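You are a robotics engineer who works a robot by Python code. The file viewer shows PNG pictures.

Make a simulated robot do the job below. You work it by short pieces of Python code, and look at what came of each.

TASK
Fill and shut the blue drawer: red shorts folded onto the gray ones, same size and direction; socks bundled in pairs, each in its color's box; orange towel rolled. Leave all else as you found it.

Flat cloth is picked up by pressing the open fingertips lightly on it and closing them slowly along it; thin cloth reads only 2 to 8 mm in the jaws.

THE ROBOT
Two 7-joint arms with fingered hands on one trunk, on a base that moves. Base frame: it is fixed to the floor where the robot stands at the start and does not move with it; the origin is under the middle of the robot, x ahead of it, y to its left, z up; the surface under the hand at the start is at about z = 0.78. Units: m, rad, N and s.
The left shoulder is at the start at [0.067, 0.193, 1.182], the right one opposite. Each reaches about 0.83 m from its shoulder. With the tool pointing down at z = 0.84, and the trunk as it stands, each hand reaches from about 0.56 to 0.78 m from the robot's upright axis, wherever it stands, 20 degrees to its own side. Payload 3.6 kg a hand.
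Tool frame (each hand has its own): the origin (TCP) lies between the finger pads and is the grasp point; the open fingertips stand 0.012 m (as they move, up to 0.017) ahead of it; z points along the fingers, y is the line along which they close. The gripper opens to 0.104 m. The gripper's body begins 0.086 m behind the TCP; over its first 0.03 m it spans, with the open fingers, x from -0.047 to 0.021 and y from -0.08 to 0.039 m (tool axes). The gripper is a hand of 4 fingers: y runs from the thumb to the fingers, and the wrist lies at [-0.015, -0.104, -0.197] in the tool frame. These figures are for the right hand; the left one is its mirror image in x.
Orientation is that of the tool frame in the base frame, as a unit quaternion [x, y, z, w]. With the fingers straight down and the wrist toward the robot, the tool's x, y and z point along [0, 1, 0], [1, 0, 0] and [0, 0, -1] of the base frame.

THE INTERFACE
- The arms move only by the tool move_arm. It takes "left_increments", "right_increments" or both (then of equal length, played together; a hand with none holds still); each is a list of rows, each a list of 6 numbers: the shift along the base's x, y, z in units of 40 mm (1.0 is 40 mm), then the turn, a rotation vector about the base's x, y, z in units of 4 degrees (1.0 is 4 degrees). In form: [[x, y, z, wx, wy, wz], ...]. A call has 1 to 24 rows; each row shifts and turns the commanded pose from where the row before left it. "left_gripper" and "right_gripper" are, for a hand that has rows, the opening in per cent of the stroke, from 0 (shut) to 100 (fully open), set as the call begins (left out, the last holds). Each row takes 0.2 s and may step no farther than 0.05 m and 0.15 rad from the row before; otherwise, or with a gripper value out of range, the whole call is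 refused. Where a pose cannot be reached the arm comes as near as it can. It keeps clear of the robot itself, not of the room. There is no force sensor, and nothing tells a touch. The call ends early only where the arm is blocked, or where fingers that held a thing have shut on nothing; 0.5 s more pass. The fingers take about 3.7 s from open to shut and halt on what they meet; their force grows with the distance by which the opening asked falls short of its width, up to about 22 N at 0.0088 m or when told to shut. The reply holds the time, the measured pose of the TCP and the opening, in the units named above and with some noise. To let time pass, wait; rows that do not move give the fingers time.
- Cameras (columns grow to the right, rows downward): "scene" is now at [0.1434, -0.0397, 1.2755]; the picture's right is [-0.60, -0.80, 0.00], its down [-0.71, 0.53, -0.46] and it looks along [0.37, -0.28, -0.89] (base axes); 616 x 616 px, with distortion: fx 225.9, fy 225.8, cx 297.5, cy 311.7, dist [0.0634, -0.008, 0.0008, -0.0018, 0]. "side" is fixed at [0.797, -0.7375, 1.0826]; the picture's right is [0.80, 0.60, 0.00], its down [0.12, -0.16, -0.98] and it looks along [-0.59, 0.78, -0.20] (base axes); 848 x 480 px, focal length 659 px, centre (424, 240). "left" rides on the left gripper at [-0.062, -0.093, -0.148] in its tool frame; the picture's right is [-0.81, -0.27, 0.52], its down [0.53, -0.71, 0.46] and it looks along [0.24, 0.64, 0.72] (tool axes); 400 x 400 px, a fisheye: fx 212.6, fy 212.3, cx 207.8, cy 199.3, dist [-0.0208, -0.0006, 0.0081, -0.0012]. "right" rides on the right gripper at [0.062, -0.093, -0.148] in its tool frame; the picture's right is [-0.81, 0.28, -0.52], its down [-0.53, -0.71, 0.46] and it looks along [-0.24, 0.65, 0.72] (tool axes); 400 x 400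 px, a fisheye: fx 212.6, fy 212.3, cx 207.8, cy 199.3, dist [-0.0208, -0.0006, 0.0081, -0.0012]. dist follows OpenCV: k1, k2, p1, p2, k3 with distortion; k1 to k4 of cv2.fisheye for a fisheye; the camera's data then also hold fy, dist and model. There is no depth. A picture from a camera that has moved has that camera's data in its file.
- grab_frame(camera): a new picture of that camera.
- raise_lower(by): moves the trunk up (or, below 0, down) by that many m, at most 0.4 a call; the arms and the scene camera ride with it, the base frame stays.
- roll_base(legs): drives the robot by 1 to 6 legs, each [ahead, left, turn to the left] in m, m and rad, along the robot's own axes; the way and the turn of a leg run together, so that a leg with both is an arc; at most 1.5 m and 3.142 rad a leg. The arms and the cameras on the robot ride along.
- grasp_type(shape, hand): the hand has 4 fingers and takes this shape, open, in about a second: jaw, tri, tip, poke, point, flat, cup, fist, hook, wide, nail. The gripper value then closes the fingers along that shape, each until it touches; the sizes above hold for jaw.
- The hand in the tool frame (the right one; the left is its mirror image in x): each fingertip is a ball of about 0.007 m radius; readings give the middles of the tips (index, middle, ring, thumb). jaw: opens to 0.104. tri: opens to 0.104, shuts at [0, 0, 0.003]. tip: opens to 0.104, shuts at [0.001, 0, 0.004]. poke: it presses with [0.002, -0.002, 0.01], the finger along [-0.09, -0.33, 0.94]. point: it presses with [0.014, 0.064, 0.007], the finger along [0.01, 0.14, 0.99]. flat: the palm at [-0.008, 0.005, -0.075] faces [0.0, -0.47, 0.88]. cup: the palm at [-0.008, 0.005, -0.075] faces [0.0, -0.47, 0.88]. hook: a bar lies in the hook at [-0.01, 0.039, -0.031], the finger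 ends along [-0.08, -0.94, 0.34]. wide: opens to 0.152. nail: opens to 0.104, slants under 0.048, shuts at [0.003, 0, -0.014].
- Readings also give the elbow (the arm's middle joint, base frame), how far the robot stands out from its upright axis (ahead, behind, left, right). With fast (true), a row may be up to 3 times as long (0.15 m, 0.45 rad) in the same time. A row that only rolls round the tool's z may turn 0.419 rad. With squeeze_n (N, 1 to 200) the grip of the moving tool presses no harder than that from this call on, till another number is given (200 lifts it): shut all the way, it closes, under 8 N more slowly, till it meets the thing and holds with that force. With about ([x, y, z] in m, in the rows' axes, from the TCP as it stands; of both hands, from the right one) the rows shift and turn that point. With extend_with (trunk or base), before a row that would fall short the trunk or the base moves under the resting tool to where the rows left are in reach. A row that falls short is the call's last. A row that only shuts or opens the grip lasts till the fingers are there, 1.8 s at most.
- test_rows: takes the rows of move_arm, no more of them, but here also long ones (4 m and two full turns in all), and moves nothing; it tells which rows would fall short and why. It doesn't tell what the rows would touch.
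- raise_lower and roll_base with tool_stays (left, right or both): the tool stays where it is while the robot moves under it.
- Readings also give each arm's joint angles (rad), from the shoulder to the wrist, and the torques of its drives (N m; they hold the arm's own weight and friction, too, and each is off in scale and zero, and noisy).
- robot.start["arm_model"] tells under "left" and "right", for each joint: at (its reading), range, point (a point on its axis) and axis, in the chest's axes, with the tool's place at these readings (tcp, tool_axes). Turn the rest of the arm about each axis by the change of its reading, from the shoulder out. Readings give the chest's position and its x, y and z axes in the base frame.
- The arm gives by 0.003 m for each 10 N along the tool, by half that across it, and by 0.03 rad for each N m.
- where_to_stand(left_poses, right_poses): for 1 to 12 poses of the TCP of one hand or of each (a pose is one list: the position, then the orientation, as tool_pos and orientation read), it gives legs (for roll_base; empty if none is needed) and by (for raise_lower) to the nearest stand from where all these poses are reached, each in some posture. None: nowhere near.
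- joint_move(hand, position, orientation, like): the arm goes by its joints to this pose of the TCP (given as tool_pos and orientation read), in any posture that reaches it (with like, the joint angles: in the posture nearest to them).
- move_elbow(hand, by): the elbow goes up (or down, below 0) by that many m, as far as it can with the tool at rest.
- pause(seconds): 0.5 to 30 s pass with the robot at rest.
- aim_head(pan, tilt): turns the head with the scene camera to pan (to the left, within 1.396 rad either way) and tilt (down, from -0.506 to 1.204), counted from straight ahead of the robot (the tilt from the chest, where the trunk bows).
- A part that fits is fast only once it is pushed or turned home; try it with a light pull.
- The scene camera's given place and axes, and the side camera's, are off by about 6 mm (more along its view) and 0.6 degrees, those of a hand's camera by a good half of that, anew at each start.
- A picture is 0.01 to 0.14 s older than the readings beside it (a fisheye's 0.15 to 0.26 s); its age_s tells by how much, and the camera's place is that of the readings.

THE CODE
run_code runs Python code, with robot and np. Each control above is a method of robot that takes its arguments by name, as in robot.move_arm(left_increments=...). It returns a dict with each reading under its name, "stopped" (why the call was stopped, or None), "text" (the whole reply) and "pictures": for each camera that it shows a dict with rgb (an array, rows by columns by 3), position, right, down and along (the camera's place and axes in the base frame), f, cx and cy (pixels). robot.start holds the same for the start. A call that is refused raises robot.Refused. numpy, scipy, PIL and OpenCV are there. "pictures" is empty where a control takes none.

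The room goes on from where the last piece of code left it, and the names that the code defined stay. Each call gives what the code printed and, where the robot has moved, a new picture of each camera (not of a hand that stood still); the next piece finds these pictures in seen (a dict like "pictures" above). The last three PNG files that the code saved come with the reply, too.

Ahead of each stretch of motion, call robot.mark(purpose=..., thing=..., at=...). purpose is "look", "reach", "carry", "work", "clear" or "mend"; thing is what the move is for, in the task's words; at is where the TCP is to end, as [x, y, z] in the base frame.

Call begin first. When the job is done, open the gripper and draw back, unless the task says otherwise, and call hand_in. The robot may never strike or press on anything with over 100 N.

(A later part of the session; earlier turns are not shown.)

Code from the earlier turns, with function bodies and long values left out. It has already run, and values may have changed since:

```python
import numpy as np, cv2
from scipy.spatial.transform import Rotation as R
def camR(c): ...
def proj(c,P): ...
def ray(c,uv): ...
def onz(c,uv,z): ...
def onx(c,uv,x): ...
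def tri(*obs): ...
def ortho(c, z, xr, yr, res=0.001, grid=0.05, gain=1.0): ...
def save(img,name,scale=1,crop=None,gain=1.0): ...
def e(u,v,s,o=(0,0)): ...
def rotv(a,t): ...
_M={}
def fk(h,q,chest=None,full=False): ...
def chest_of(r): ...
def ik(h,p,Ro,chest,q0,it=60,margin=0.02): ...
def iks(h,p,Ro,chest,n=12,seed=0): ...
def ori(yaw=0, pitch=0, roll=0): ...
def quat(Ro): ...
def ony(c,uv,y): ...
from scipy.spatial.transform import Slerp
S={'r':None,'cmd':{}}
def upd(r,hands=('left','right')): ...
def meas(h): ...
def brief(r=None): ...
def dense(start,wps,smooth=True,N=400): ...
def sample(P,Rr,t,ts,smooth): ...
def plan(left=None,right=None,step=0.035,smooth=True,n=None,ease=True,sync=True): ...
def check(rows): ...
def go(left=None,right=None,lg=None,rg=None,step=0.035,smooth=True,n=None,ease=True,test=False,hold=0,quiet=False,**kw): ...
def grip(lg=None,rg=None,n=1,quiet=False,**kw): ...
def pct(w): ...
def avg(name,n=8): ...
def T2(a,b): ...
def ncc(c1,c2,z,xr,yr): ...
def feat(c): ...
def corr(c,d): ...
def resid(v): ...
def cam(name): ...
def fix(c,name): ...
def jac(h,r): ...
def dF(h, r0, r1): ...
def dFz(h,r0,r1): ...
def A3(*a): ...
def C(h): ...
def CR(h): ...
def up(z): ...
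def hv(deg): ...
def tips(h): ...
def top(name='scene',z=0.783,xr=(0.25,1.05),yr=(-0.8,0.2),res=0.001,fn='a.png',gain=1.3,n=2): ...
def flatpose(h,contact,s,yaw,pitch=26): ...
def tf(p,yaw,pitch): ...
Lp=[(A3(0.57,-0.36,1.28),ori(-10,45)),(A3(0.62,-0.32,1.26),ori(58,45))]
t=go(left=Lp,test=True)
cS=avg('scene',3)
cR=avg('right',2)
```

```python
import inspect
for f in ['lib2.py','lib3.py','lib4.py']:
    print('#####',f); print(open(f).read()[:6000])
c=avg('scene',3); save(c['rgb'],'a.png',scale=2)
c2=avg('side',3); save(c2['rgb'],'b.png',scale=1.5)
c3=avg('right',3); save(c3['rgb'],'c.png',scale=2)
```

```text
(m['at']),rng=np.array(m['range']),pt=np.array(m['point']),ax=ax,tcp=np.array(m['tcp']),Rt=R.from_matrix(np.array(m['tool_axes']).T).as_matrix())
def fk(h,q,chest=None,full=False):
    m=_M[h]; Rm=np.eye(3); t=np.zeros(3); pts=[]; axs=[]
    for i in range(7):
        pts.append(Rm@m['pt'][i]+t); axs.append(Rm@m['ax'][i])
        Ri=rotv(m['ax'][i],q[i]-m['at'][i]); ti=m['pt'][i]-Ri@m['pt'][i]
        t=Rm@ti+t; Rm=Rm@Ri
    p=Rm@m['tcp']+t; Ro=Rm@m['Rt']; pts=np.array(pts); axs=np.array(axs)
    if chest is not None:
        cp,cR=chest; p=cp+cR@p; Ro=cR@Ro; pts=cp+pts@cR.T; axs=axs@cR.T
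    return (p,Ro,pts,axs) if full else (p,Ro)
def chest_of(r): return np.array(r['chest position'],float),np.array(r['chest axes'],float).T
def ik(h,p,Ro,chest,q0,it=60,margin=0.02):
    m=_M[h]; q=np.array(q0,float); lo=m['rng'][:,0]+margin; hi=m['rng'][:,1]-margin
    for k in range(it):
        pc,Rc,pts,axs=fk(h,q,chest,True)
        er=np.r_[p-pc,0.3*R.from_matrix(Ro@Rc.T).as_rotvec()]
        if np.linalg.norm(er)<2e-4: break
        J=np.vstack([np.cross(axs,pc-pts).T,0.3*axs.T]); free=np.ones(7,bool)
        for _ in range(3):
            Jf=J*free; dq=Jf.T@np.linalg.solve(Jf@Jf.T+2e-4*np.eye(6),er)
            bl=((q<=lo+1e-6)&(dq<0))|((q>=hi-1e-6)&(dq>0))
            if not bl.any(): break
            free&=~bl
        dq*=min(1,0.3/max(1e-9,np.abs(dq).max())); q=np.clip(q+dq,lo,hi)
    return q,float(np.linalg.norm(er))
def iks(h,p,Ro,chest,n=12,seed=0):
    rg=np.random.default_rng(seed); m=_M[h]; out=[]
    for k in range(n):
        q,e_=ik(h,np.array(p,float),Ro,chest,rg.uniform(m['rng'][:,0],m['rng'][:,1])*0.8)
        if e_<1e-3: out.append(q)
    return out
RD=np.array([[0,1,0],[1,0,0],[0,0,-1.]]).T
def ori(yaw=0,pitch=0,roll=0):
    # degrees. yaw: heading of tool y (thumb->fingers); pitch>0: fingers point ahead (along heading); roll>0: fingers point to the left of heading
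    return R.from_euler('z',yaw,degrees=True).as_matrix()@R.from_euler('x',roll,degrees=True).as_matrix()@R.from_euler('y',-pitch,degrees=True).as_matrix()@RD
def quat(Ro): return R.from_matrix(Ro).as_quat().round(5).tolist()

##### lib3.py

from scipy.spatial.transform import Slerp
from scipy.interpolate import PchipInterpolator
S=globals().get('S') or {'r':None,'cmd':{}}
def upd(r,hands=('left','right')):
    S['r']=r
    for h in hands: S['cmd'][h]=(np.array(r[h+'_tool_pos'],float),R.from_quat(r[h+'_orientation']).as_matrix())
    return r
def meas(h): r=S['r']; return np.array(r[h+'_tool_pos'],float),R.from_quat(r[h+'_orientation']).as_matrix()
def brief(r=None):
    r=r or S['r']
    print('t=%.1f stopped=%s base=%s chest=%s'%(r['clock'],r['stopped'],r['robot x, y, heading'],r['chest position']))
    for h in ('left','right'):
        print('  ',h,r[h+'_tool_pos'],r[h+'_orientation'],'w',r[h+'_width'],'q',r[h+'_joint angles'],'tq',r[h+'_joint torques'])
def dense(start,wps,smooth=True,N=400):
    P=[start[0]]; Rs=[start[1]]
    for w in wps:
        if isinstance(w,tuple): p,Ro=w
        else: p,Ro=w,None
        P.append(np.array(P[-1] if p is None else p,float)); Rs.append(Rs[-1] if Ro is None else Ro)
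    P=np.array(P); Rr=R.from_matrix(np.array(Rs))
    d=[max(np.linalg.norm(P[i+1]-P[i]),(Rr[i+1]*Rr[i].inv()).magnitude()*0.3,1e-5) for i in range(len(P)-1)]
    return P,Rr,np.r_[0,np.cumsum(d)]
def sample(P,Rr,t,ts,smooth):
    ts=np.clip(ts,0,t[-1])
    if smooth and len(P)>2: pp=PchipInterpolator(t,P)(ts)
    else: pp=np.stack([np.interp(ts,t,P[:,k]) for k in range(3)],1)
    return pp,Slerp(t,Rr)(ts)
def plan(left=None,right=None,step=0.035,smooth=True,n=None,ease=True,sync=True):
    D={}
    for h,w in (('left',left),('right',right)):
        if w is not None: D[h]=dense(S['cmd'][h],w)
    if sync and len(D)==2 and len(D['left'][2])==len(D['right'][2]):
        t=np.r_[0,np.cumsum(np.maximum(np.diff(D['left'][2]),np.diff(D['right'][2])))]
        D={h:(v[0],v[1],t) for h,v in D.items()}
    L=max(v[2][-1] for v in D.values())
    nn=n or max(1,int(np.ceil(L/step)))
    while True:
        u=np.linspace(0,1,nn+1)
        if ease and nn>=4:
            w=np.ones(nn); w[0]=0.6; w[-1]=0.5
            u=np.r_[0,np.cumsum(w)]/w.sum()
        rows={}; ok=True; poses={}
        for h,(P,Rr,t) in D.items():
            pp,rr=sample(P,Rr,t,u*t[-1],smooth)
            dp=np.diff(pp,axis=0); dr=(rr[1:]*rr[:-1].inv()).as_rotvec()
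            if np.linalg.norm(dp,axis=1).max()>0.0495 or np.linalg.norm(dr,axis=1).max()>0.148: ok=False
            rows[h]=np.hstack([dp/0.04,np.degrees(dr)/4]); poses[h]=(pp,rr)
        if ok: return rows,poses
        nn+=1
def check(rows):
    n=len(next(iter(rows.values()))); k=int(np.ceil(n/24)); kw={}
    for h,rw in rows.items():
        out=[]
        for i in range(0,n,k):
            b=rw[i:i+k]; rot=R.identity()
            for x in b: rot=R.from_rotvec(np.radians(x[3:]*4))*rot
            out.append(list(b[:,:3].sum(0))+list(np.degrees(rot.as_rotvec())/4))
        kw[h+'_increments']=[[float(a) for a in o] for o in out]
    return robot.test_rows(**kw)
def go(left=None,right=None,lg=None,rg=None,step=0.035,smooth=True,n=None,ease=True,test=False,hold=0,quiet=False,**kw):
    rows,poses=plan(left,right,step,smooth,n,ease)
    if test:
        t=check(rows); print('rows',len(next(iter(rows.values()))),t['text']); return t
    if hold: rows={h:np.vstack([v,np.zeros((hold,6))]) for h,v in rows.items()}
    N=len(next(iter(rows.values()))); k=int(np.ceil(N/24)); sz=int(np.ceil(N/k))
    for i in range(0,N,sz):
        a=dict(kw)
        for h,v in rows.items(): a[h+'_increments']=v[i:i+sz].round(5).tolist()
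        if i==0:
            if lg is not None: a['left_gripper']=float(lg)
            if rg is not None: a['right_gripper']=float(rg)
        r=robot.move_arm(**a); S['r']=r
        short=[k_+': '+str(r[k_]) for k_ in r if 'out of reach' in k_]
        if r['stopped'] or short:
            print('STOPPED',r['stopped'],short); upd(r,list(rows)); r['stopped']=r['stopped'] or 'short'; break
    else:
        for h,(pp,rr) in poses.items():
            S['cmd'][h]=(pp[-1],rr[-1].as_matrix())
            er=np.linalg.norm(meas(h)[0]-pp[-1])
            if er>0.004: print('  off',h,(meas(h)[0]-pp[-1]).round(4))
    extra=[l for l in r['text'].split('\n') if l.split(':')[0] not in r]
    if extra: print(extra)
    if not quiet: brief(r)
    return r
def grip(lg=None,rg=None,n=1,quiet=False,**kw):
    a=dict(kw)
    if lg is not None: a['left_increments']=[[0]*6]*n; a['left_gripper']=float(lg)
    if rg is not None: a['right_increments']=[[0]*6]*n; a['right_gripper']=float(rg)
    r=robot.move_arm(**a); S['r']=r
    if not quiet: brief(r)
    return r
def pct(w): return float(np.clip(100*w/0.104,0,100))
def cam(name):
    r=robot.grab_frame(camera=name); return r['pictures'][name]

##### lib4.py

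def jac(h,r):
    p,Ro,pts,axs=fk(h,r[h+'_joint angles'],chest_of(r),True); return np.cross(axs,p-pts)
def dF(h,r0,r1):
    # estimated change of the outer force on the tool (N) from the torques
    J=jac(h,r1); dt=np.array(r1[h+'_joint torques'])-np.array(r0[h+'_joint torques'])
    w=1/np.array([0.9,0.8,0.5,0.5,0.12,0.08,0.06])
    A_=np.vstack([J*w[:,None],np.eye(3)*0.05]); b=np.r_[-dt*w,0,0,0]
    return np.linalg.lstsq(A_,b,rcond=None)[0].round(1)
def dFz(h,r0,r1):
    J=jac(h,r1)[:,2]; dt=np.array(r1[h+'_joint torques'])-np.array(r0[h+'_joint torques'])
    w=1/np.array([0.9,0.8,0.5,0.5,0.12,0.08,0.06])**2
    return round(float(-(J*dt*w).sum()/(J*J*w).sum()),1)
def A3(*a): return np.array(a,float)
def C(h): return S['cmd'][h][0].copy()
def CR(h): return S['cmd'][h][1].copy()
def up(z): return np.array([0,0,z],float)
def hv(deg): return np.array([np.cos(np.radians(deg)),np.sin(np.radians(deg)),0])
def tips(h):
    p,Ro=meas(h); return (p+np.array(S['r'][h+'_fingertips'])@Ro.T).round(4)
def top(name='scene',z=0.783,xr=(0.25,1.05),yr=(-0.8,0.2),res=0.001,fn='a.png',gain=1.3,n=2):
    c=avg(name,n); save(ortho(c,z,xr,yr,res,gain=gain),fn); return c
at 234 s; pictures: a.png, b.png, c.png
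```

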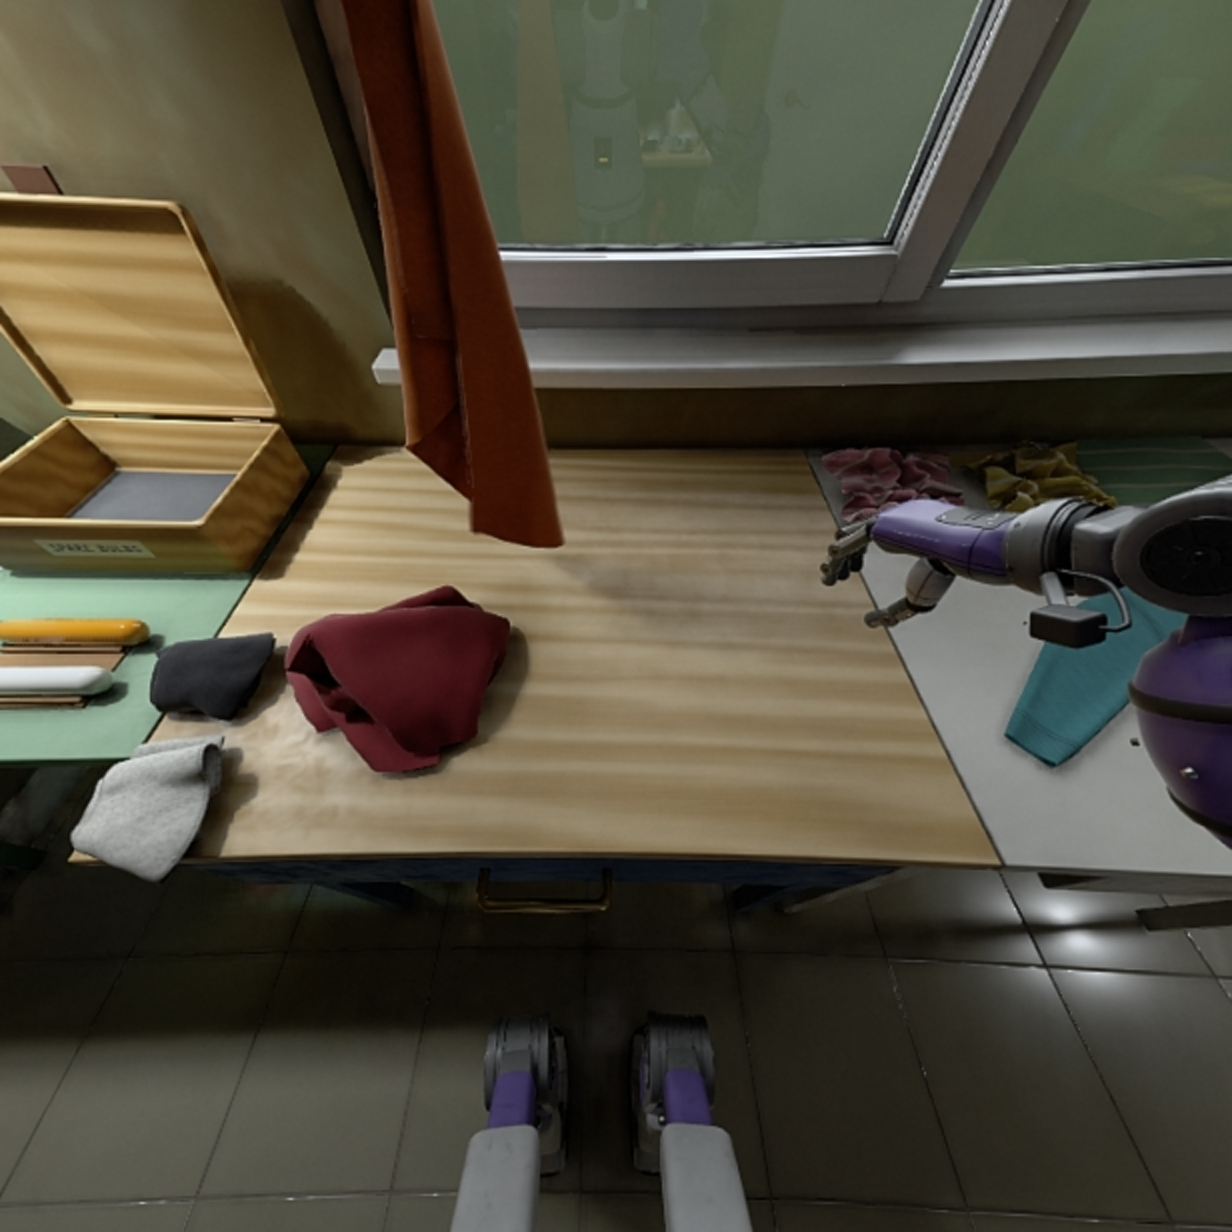

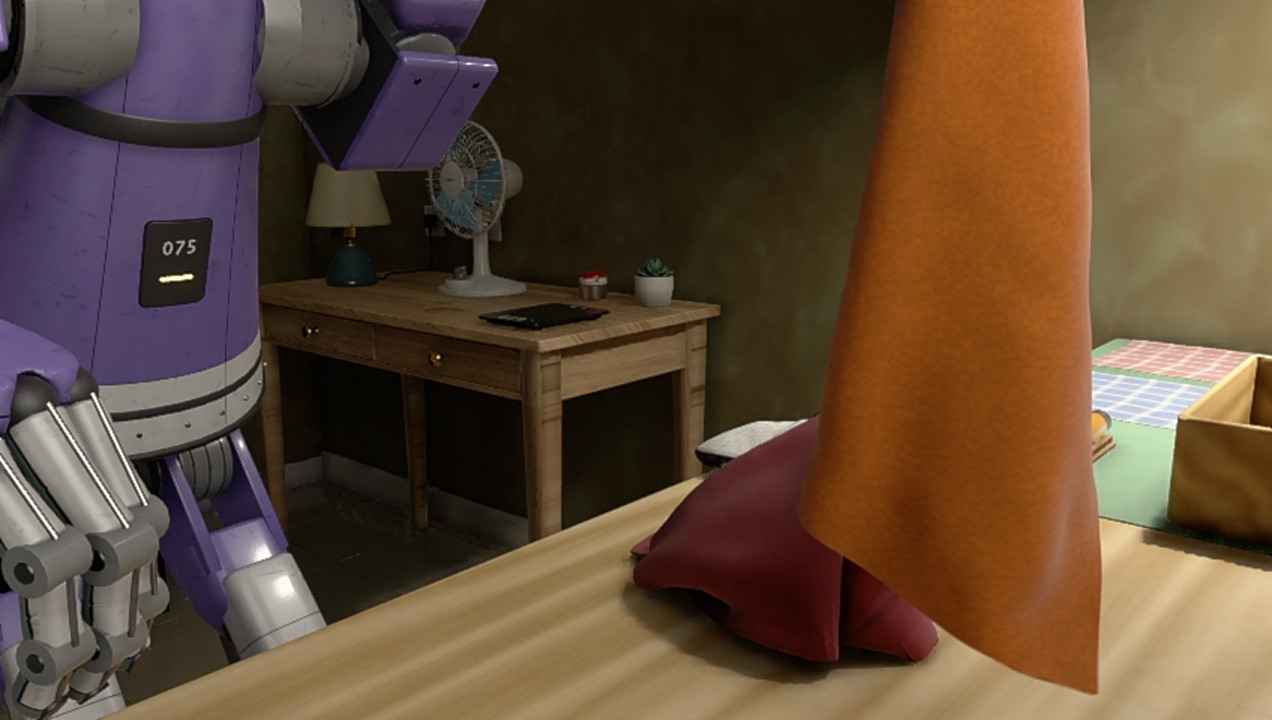

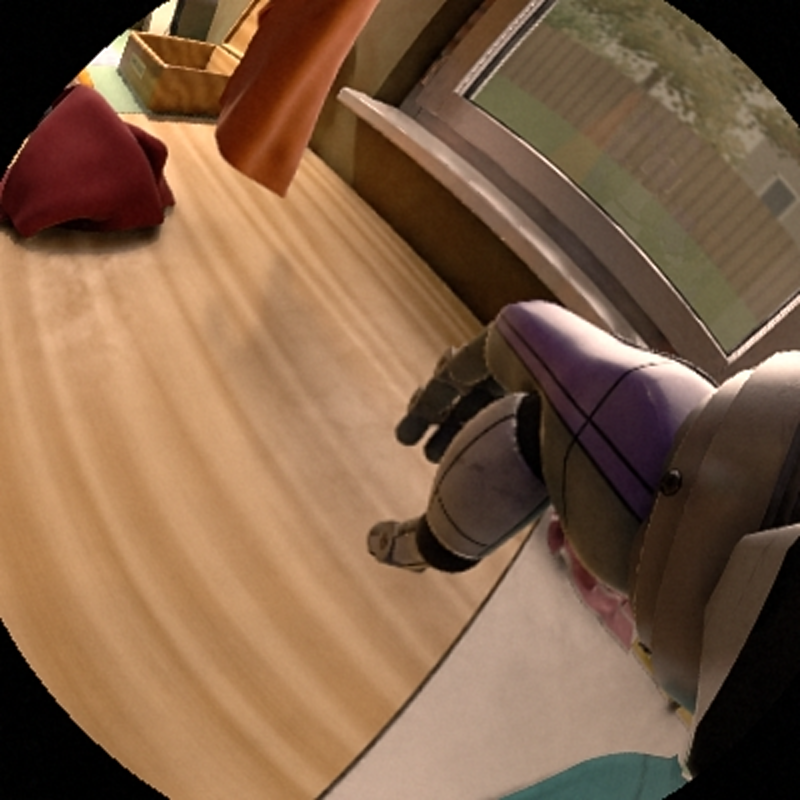

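```python
c=avg('scene',6); save(c['rgb'],'a.png',scale=4,crop=(140,0,320,300),gain=1.9)
c3=avg('left',3); save(c3['rgb'],'c.png',scale=2,gain=1.3)
brief()
print(c['position'],c['along'])
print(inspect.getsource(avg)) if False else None
```

```text
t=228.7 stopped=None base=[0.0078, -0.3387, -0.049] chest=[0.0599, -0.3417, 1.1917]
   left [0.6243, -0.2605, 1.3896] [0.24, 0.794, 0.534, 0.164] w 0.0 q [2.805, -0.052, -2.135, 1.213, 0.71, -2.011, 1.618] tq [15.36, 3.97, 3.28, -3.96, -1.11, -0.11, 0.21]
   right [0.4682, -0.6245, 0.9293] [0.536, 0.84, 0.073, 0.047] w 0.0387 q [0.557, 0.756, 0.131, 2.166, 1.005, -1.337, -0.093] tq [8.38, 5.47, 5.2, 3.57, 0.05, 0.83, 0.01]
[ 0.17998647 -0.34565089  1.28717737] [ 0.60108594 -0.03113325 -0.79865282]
at 239 s; pictures: a.png, c.png
```

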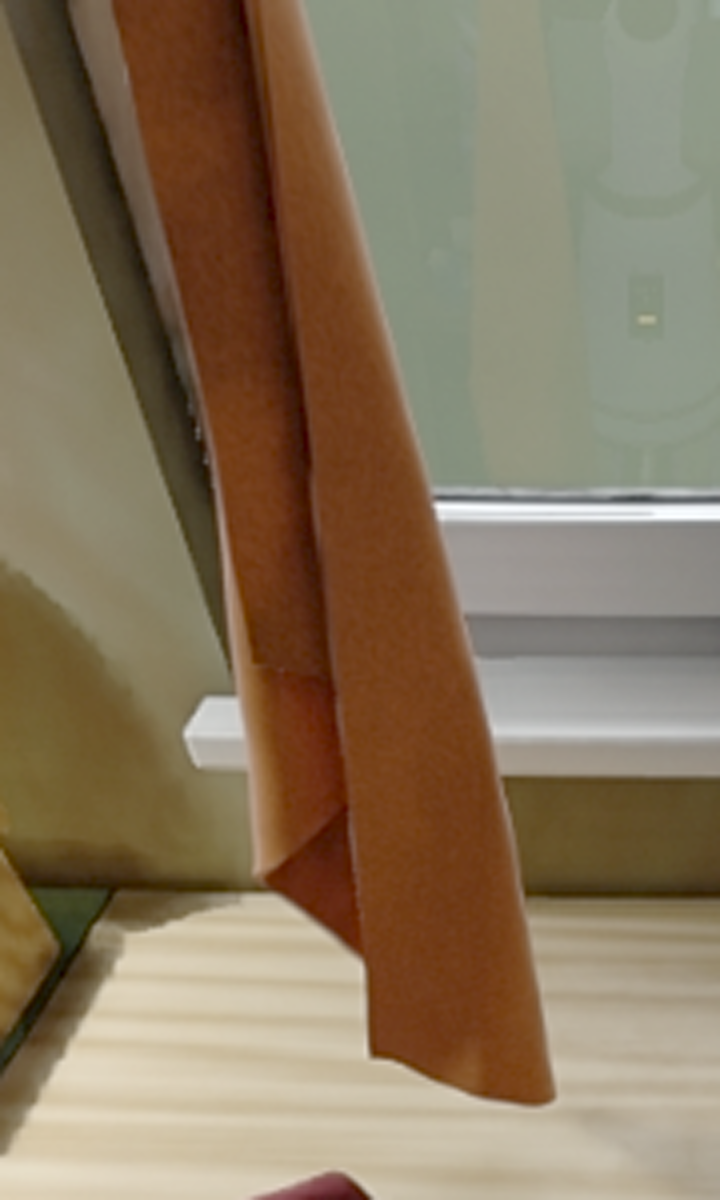

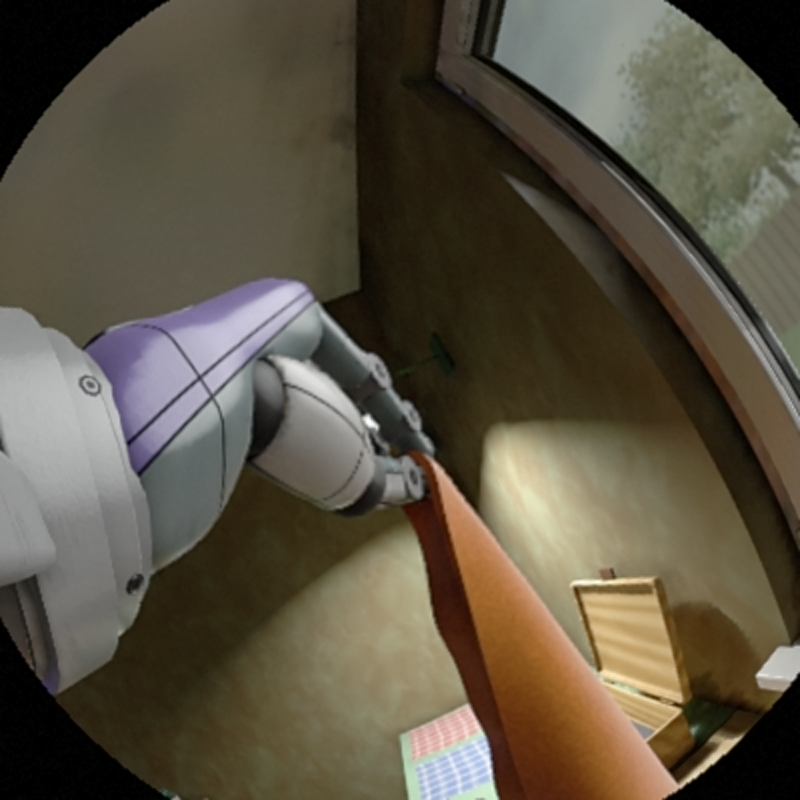

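```python
c=avg('scene',3); c2=avg('side',2)
C1=meas('left')[0]
def ondist(c,uv,P,L):
    d=ray(c,uv); o=np.array(c['position']); b=(P-o)@d; q=b*b-((P-o)@(P-o)-L*L)
    if q<0: return None, np.sqrt((P-o)@(P-o)-b*b)
    return [(o+d*(b+s*np.sqrt(q))).round(3) for s in (-1,1)]
for L_ in (0.26,0.27,0.28,0.29): print('K',L_,ondist(c,(203.7,166.2),C1,L_))
for L_ in (0.45,0.46,0.47,0.48): print('L',L_,ondist(c,(233,264),C1,L_))
print(tri((c,(279,275)),(c2,(533,348))))
for h in ('left','right'): print(h,_M[h]['rng'].round(2).tolist())
save(c['rgb'],'a.png',scale=6,crop=(170,120,300,290),gain=1.9)
save(c2['rgb'],'b.png',scale=1.5)
```

```text
K 0.26 [array([ 0.477, -0.256,  1.176]), array([ 0.583, -0.223,  1.136])]
K 0.27 [array([ 0.446, -0.265,  1.187]), array([ 0.614, -0.214,  1.124])]
K 0.28 [array([ 0.422, -0.272,  1.196]), array([ 0.637, -0.207,  1.115])]
K 0.29 [array([ 0.403, -0.278,  1.203]), array([ 0.657, -0.201,  1.108])]
L 0.45 [array([ 0.197, -0.34 ,  1.272]), array([ 0.581, -0.222,  0.943])]
L 0.46 [array([ 0.185, -0.344,  1.283]), array([ 0.594, -0.218,  0.933])]
L 0.47 [array([ 0.173, -0.348,  1.293]), array([ 0.606, -0.214,  0.922])]
L 0.48 [array([ 0.161, -0.352,  1.303]), array([ 0.618, -0.211,  0.912])]
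(array([ 0.5846, -0.3213,  0.9032]), [0.0016, 0.0016])
left [[-1.15, 2.97], [-0.4, 2.57], [-2.57, 2.57], [0.03, 2.51], [-2.86, 2.86], [-2.01, 2.01], [-3.0, 3.0]]
right [[-1.15, 2.97], [-0.4, 2.57], [-2.57, 2.57], [0.03, 2.51], [-2.86, 2.86], [-2.01, 2.01], [-3.0, 3.0]]
at 239 s; pictures: a.png, b.png
```

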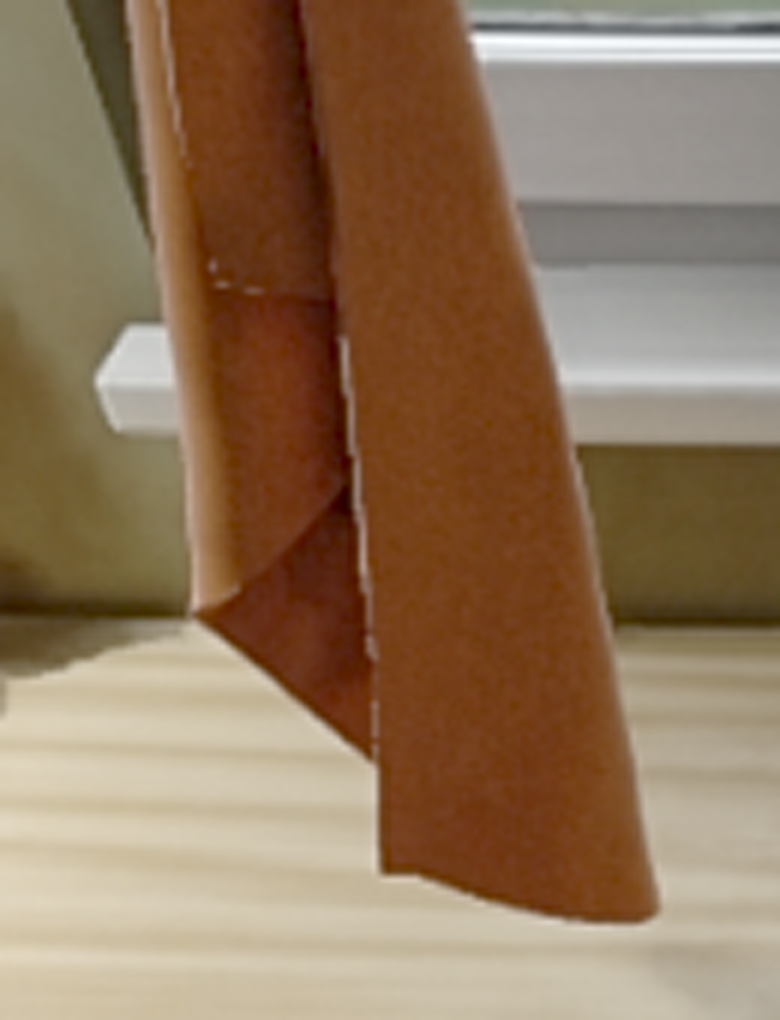

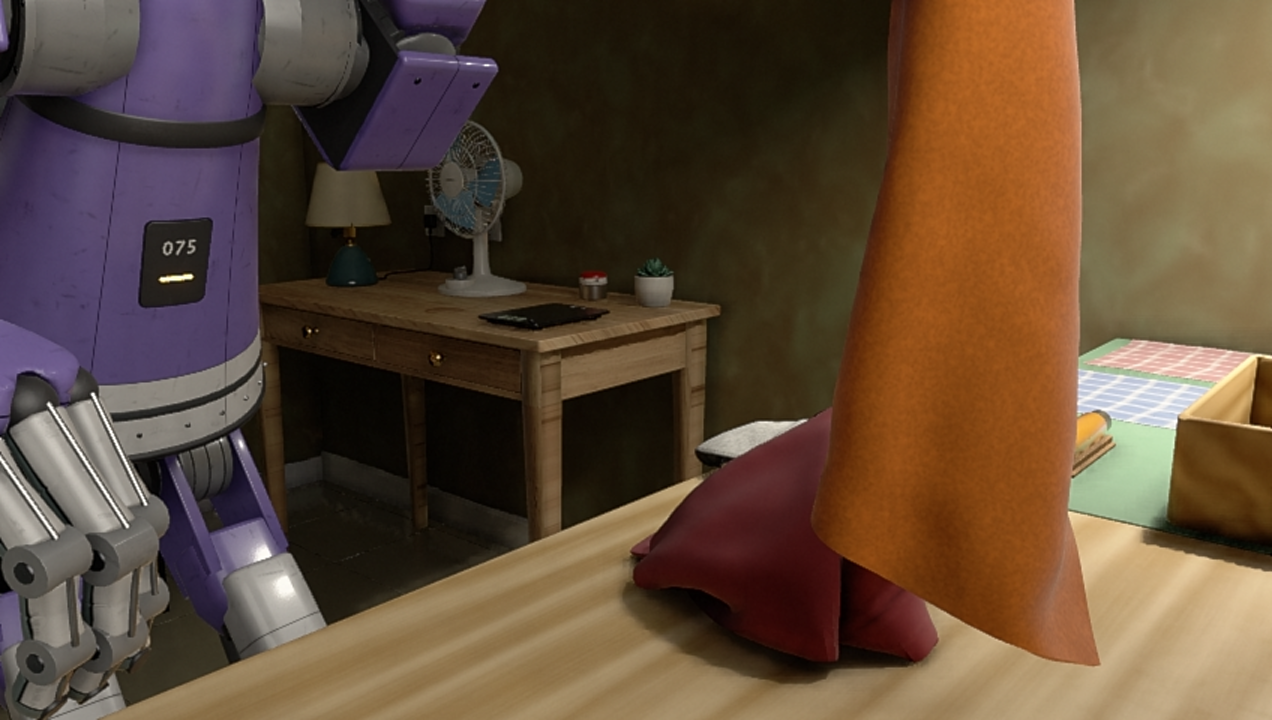

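```python
ch=chest_of(S['r']); qR=np.array(S['r']['right_joint angles']); qL=np.array(S['r']['left_joint angles'])
print('elbows',S['r']['left_elbow'],S['r']['right_elbow'])
def frame(z,y):
    z=np.array(z,float); z/=np.linalg.norm(z); y=np.array(y,float); y-=z*(y@z); y/=np.linalg.norm(y)
    return np.array([np.cross(y,z),y,z]).T
def Kori(alpha,beta,nh=0,behind='fingers'):
    n=hv(nh); b=np.cos(np.radians(beta))*up(1)+np.sin(np.radians(beta))*hv(nh-90)
    a=np.radians(alpha); z=np.sin(a)*n+np.cos(a)*b; y=np.cos(a)*n-np.sin(a)*b
    return frame(z,y if behind=='fingers' else -y)
for Kp in (A3(0.60,-0.335,1.095),A3(0.58,-0.45,1.095)):
  print('K',Kp)
  for beh in ('fingers','thumb'):
    for al in (20,40):
      for be in (0,45,90):
        so=iks('right',Kp,Kori(al,be,0,beh),ch,n=14)
        so=sorted(so,key=lambda q:np.abs(q-qR).sum())
        if so:
            q=so[0]; print(beh,al,be,len(so),q.round(2),'elbow',fk('right',q,ch,True)[2][3].round(2),'wrist',fk('right',q,ch,True)[2][5].round(2))
        else: print(beh,al,be,'none')
```

```text
elbows [0.32, -0.202, 1.386] [0.106, -0.754, 0.962]
K [ 0.6   -0.335  1.095]
fingers 20 0 4 [ 1.3   0.18 -1.36  1.46 -1.36 -1.25 -1.31] elbow [ 0.3  -0.57  0.98] wrist [ 0.43 -0.32  0.95]
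fingers 20 45 6 [ 1.29 -0.14 -1.21  1.28 -1.24 -1.54 -0.83] elbow [ 0.3  -0.48  0.98] wrist [ 0.43 -0.22  1.  ]
fingers 20 90 4 [ 1.26 -0.38 -0.87  1.31 -1.15 -1.61 -0.49] elbow [ 0.29 -0.41  1.  ] wrist [ 0.43 -0.19  1.11]
fingers 40 0 7 [ 0.61 -0.38 -0.44  1.77  1.9   0.38  0.82] elbow [ 0.14 -0.41  0.9 ] wrist [ 0.39 -0.32  1.01]
fingers 40 45 7 [ 1.24  0.02 -1.15  1.68 -0.93 -1.39 -1.11] elbow [ 0.29 -0.53  0.97] wrist [ 0.39 -0.27  1.05]
fingers 40 90 6 [ 1.05 -0.26 -0.81  1.71 -1.   -1.3  -0.73] elbow [ 0.25 -0.44  0.95] wrist [ 0.39 -0.25  1.11]
thumb 20 0 none
thumb 20 45 none
thumb 20 90 none
thumb 40 0 7 [ 1.32 -0.36  0.04  0.29 -0.27  1.91 -0.31] elbow [ 0.31 -0.44  1.01] wrist [ 0.55 -0.35  0.88]
thumb 40 45 none
thumb 40 90 none
K [ 0.58  -0.45   1.095]
fingers 20 0 9 [ 0.56 -0.38 -0.03  1.74  2.52 -0.33  0.27] elbow [ 0.13 -0.42  0.9 ] wrist [ 0.41 -0.43  0.95]
fingers 20 45 5 [ 1.25  0.24 -1.22  1.7  -1.15 -1.56 -0.88] elbow [ 0.29 -0.59  0.97] wrist [ 0.41 -0.33  1.  ]
fingers 20 90 5 [ 1.07 -0.14 -0.74  1.78 -1.12 -1.51 -0.71] elbow [ 0.26 -0.48  0.94] wrist [ 0.41 -0.3   1.11]
fingers 40 0 9 [ 0.55 -0.12 -0.31  2.04  2.49  0.4   0.46] elbow [ 0.12 -0.49  0.88] wrist [ 0.37 -0.43  1.01]
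fingers 40 45 6 [ 1.22  0.4  -1.15  2.02 -0.79 -1.41 -1.07] elbow [ 0.28 -0.64  0.97] wrist [ 0.37 -0.38  1.05]
fingers 40 90 6 [ 1.01  0.08 -0.74  2.07 -0.76 -1.35 -0.8 ] elbow [ 0.25 -0.55  0.93] wrist [ 0.37 -0.37  1.11]
thumb 20 0 none
thumb 20 45 none
thumb 20 90 none
thumb 40 0 5 [ 1.02 -0.32  0.28  0.95 -0.42  1.65  0.08] elbow [ 0.25 -0.45  0.94] wrist [ 0.53 -0.47  0.88]
thumb 40 45 5 [ 1.12 -0.38 -0.26  0.79  0.64  1.83 -0.25] elbow [ 0.27 -0.42  0.97] wrist [ 0.53 -0.31  0.93]
thumb 40 90 none
at 239 s; pictures: none, as the robot has not moved
```

```python
Kp=A3(0.60,-0.235,1.14)
for al,be in ((35,70),(35,50),(40,60)):
    Rk=Kori(al,be,0); zt=Rk[:,2]
    mid=Slerp([0,1],R.from_matrix([CR('right'),Rk]))(0.55).as_matrix()
    print(al,be); 
    go(right=[(A3(0.47,-0.36,1.05),mid),(Kp-0.09*zt+A3(-0.02,0,0),Rk),(Kp,Rk)],test=True)
    so=sorted(iks('right',Kp,Rk,ch,n=20),key=lambda q:np.abs(q-qR).sum()); print([q.round(2) for q in so[:2]])
```

```text
35 70
rows 20 right hand would fall short: row 14, 15, 16 (row 14: joint 2, 6 at its end (1 is at the shoulder); short by 0.023 m and 0.07 rad; another posture of the arm reaches the last pose; with extend_with the robot looks for a place from which the rows are in reach)
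right fingertips at the last pose, as now bent (base frame): [[0.625, -0.226, 1.131], [0.625, -0.22, 1.146], [0.623, -0.211, 1.16], [0.579, -0.253, 1.147]]
[array([ 1.53, -0.38, -1.22,  1.23, -0.79, -1.63, -0.63]), array([ 1.53, -0.38, -1.22,  1.23, -0.79, -1.63, -0.63])]
35 50
rows 22 right hand would fall short: row 17, 18 (row 17: joint 2, 6 at its end (1 is at the shoulder); short by 0.023 m and 0.122 rad; another posture of the arm reaches the last pose; with extend_with the robot looks for a place from which the rows are in reach)
right fingertips at the last pose, as now bent (base frame): [[0.624, -0.23, 1.128], [0.624, -0.219, 1.141], [0.623, -0.206, 1.151], [0.579, -0.25, 1.152]]
[array([ 1.32, -0.38, -1.1 ,  1.26, -1.09, -1.42, -1.01]), array([ 1.32, -0.38, -1.1 ,  1.26, -1.09, -1.42, -1.01])]
40 60
rows 21 right hand would fall short: row 16, 17 (row 16: joint 2, 6 at its end (1 is at the shoulder); short by 0.012 m and 0.052 rad; another posture of the arm reaches the last pose; with extend_with the robot looks for a place from which the rows are in reach)
right fingertips at the last pose, as now bent (base frame): [[0.623, -0.227, 1.128], [0.623, -0.218, 1.143], [0.622, -0.207, 1.155], [0.581, -0.254, 1.15]]
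[array([ 1.31, -0.38, -1.05,  1.35, -1.  , -1.42, -0.95]), array([ 1.31, -0.38, -1.05,  1.35, -1.  , -1.42, -0.95])]
at 239 s; pictures: scene, side
```

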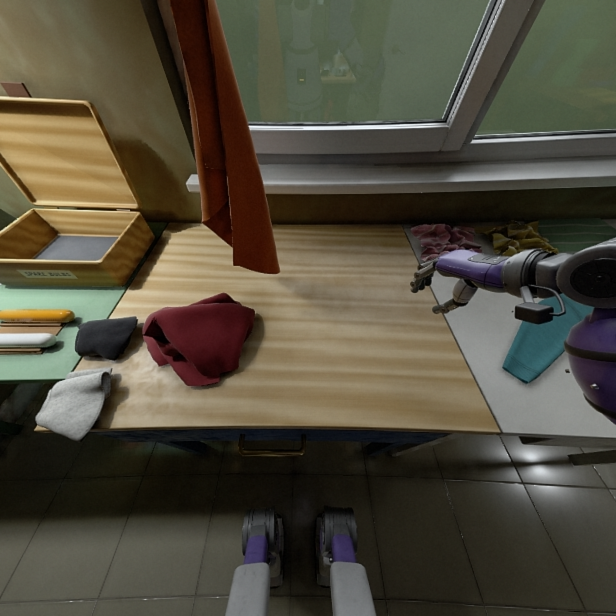

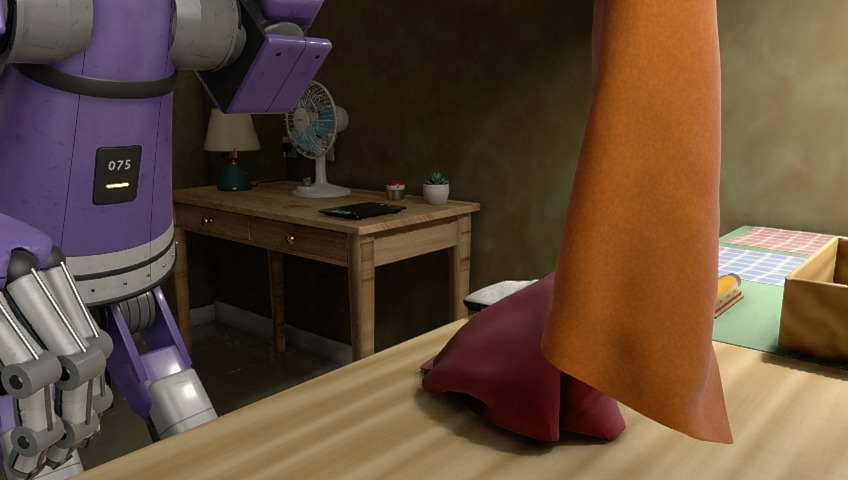

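```python
Kp=A3(0.595,-0.435,1.11)
Rk=Kori(35,65,0); zt=Rk[:,2]
mid=Slerp([0,1],R.from_matrix([CR('right'),Rk]))(0.6).as_matrix()
Lw=[(A3(0.622,-0.38,1.375),ori(30,68)),(A3(0.62,-0.46,1.36),ori(15,68))]
Rw=[(A3(0.45,-0.47,1.03),mid),(A3(0.50,-0.35,1.075),Rk)]
t=go(left=Lw,right=Rw,test=True,step=0.025)
t=go(left=Lw+[(None,None)],right=Rw+[(Kp,Rk)],test=True,step=0.025)
```

```text
rows 24 right hand would fall short: row 7, 8, 9, 10, 11, 12 (row 7: joint 4 at its end (1 is at the shoulder); short by 0.01 m and 0.07 rad; another posture of the arm reaches the last pose; with extend_with the robot looks for a place from which the rows are in reach)
left fingertips at the last pose, as now bent (base frame): [[0.627, -0.465, 1.364], [0.621, -0.448, 1.36], [0.613, -0.434, 1.36], [0.62, -0.46, 1.352]]
right fingertips at the last pose, as now bent (base frame): [[0.525, -0.342, 1.065], [0.525, -0.335, 1.08], [0.523, -0.325, 1.093], [0.479, -0.367, 1.083]]
rows 29 right hand would fall short: row 4, 5, 6, 7, 8 (row 4: joint 4 at its end (1 is at the shoulder); short by 0.024 m and 0.157 rad; another posture of the arm reaches the last pose; with extend_with the robot looks for a place from which the rows are in reach)
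left fingertips at the last pose, as now bent (base frame): [[0.627, -0.464, 1.364], [0.621, -0.447, 1.36], [0.613, -0.433, 1.36], [0.62, -0.459, 1.352]]
right fingertips at the last pose, as now bent (base frame): [[0.62, -0.427, 1.1], [0.62, -0.42, 1.115], [0.618, -0.41, 1.128], [0.574, -0.453, 1.118]]
at 239 s; pictures: scene, side
```

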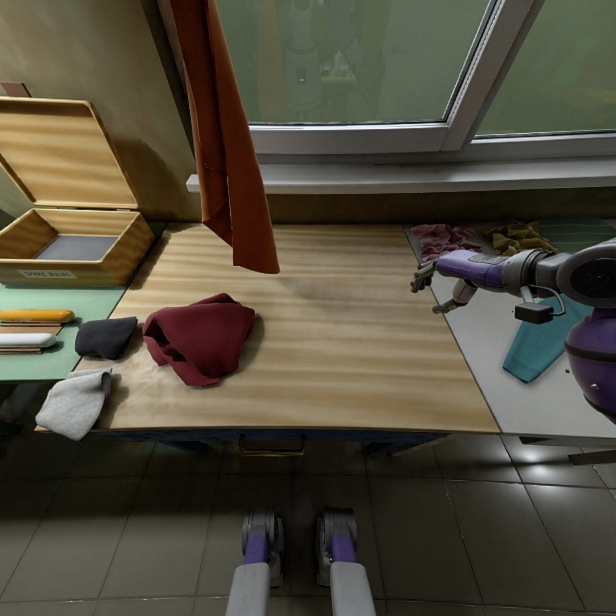

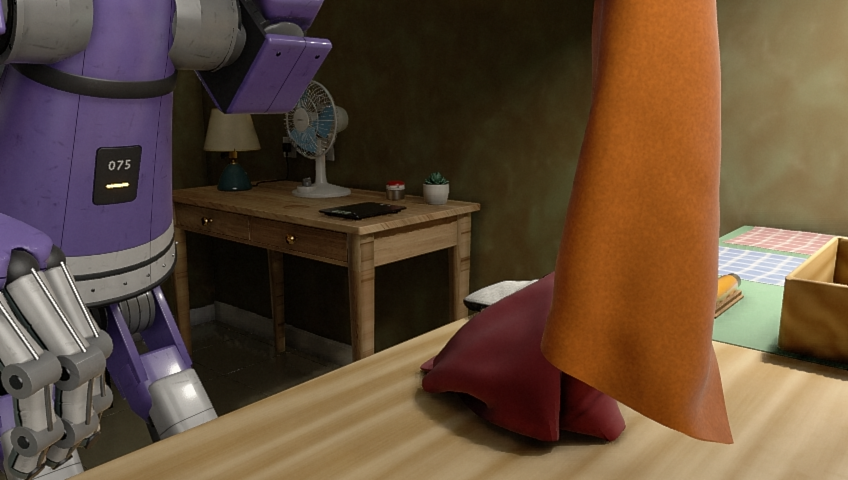

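```python
Pg=A3(0.525,-0.345,1.075)
qg=sorted(iks('right',Pg,Rk,ch,n=20),key=lambda q:np.abs(q-qR).sum())[0]; print(qg.round(2))
Lw=[(A3(0.64,-0.31,1.385),ori(42,68)),(A3(0.65,-0.38,1.375),ori(28,68)),(A3(0.65,-0.46,1.36),ori(15,68))]
sl=Slerp([0,1],R.from_matrix([CR('right'),Rk]))
Rw=[(A3(0.50,-0.50,0.97),sl(0.3).as_matrix()),(A3(0.51,-0.40,1.02),sl(0.65).as_matrix()),(Pg,Rk)]
t=go(left=Lw,right=Rw,test=True,step=0.028)
```

```text
[ 1.13 -0.02 -1.22  1.84 -1.06 -1.64 -0.87]
rows 22 every row is in reach
left fingertips at the last pose, as now bent (base frame): [[0.657, -0.464, 1.364], [0.651, -0.447, 1.36], [0.642, -0.433, 1.36], [0.65, -0.459, 1.352]]
right fingertips at the last pose, as now bent (base frame): [[0.55, -0.337, 1.064], [0.55, -0.33, 1.08], [0.548, -0.32, 1.093], [0.504, -0.363, 1.083]]
at 239 s; pictures: scene, side
```

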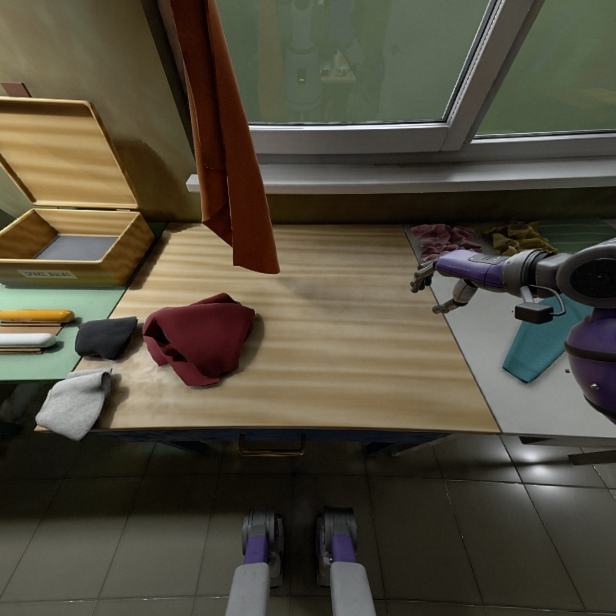

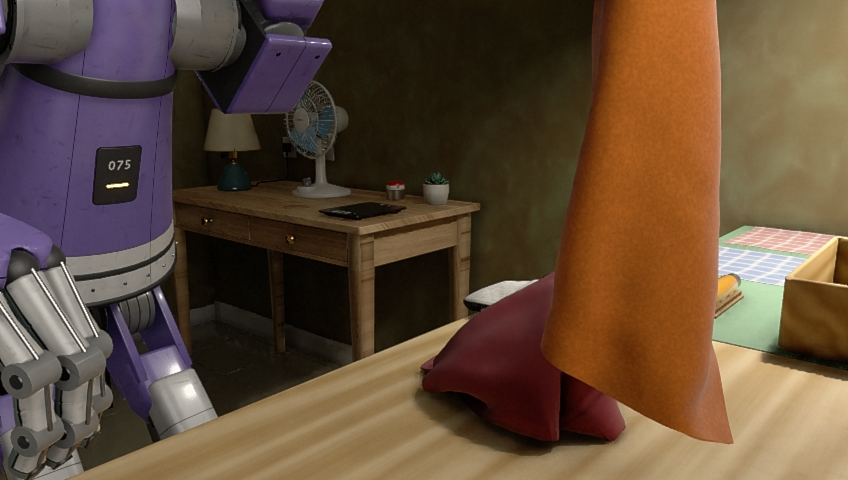

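```python
robot.mark(purpose='reach',thing='orange towel, second corner',at=Pg.tolist())
r=go(left=Lw,right=Rw,rg=pct(0.035),step=0.028,hold=2)
c=avg('scene',3); c3=avg('right',3)
save(c['rgb'],'a.png',scale=4,crop=(220,0,460,300),gain=1.7); save(c3['rgb'],'c.png',scale=2.5,gain=1.2)
```

```text
t=244.3 stopped=None base=[0.0078, -0.3387, -0.049] chest=[0.0599, -0.3418, 1.1917]
   left [0.6498, -0.4601, 1.3594] [0.505, 0.658, 0.442, 0.342] w 0.0 q [2.487, -0.094, -1.628, 1.281, 0.188, -1.667, 1.513] tq [15.95, 3.86, 6.02, -1.74, -1.21, 0.02, 0.22]
   right [0.5252, -0.3459, 1.0745] [0.184, 0.542, -0.452, 0.684] w 0.0349 q [1.288, 0.03, -1.358, 1.841, -0.93, -1.787, -0.773] tq [13.46, -2.56, 5.35, 3.8, -0.79, 0.48, 0.03]
at 245 s; pictures: scene, right, left, side, a.png, c.png
```

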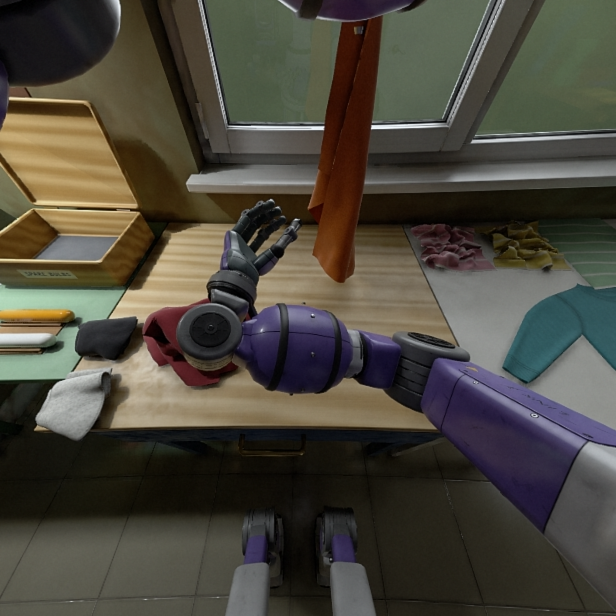

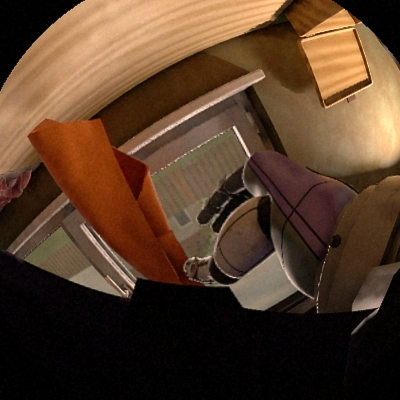

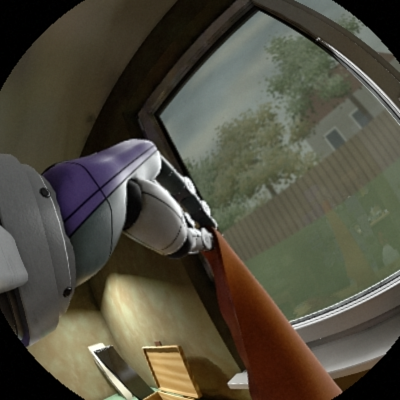

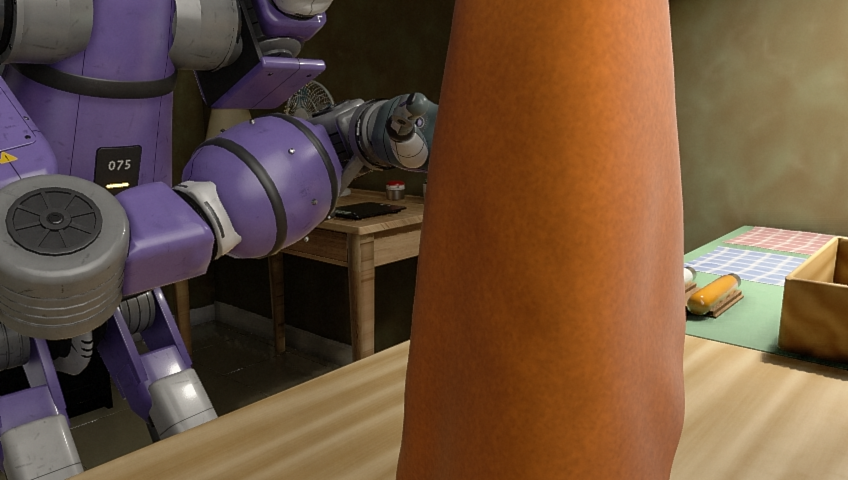

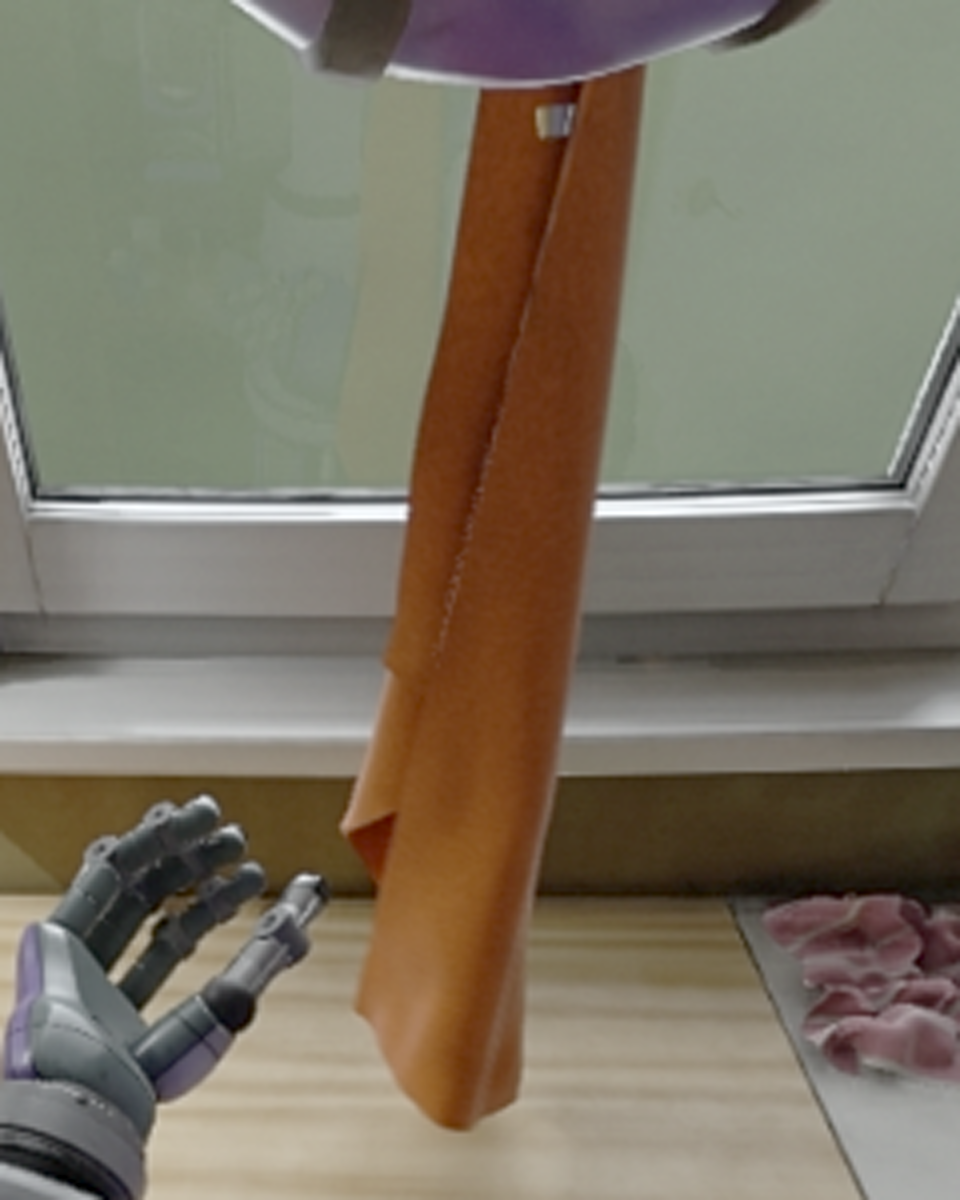

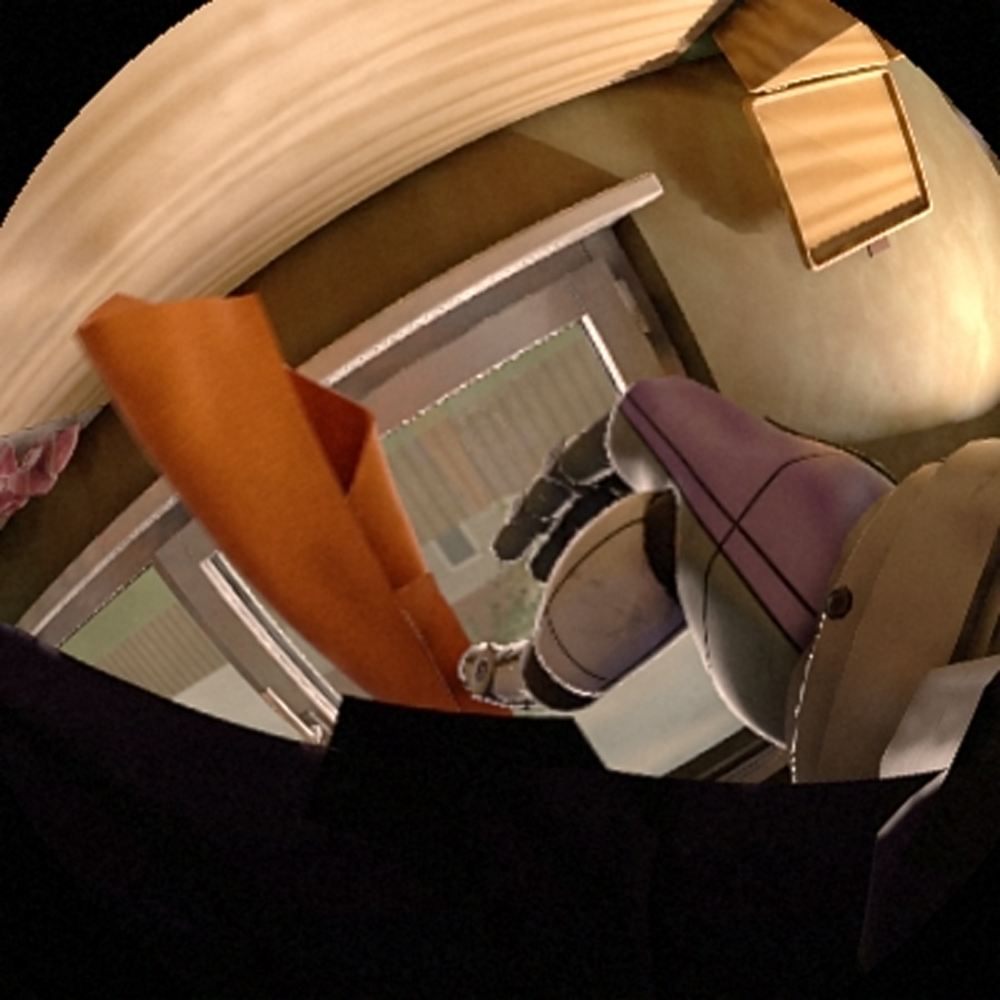

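```python
r=robot.pause(seconds=4); S['r']=r
c=avg('scene',3); c3=avg('right',3)
save(c['rgb'],'a.png',scale=7,crop=(280,120,400,290),gain=1.7); save(c3['rgb'],'c.png',scale=5,crop=(20,100,220,300),gain=1.3)
```

```text
at 252 s; pictures: scene, side, a.png, c.png
```

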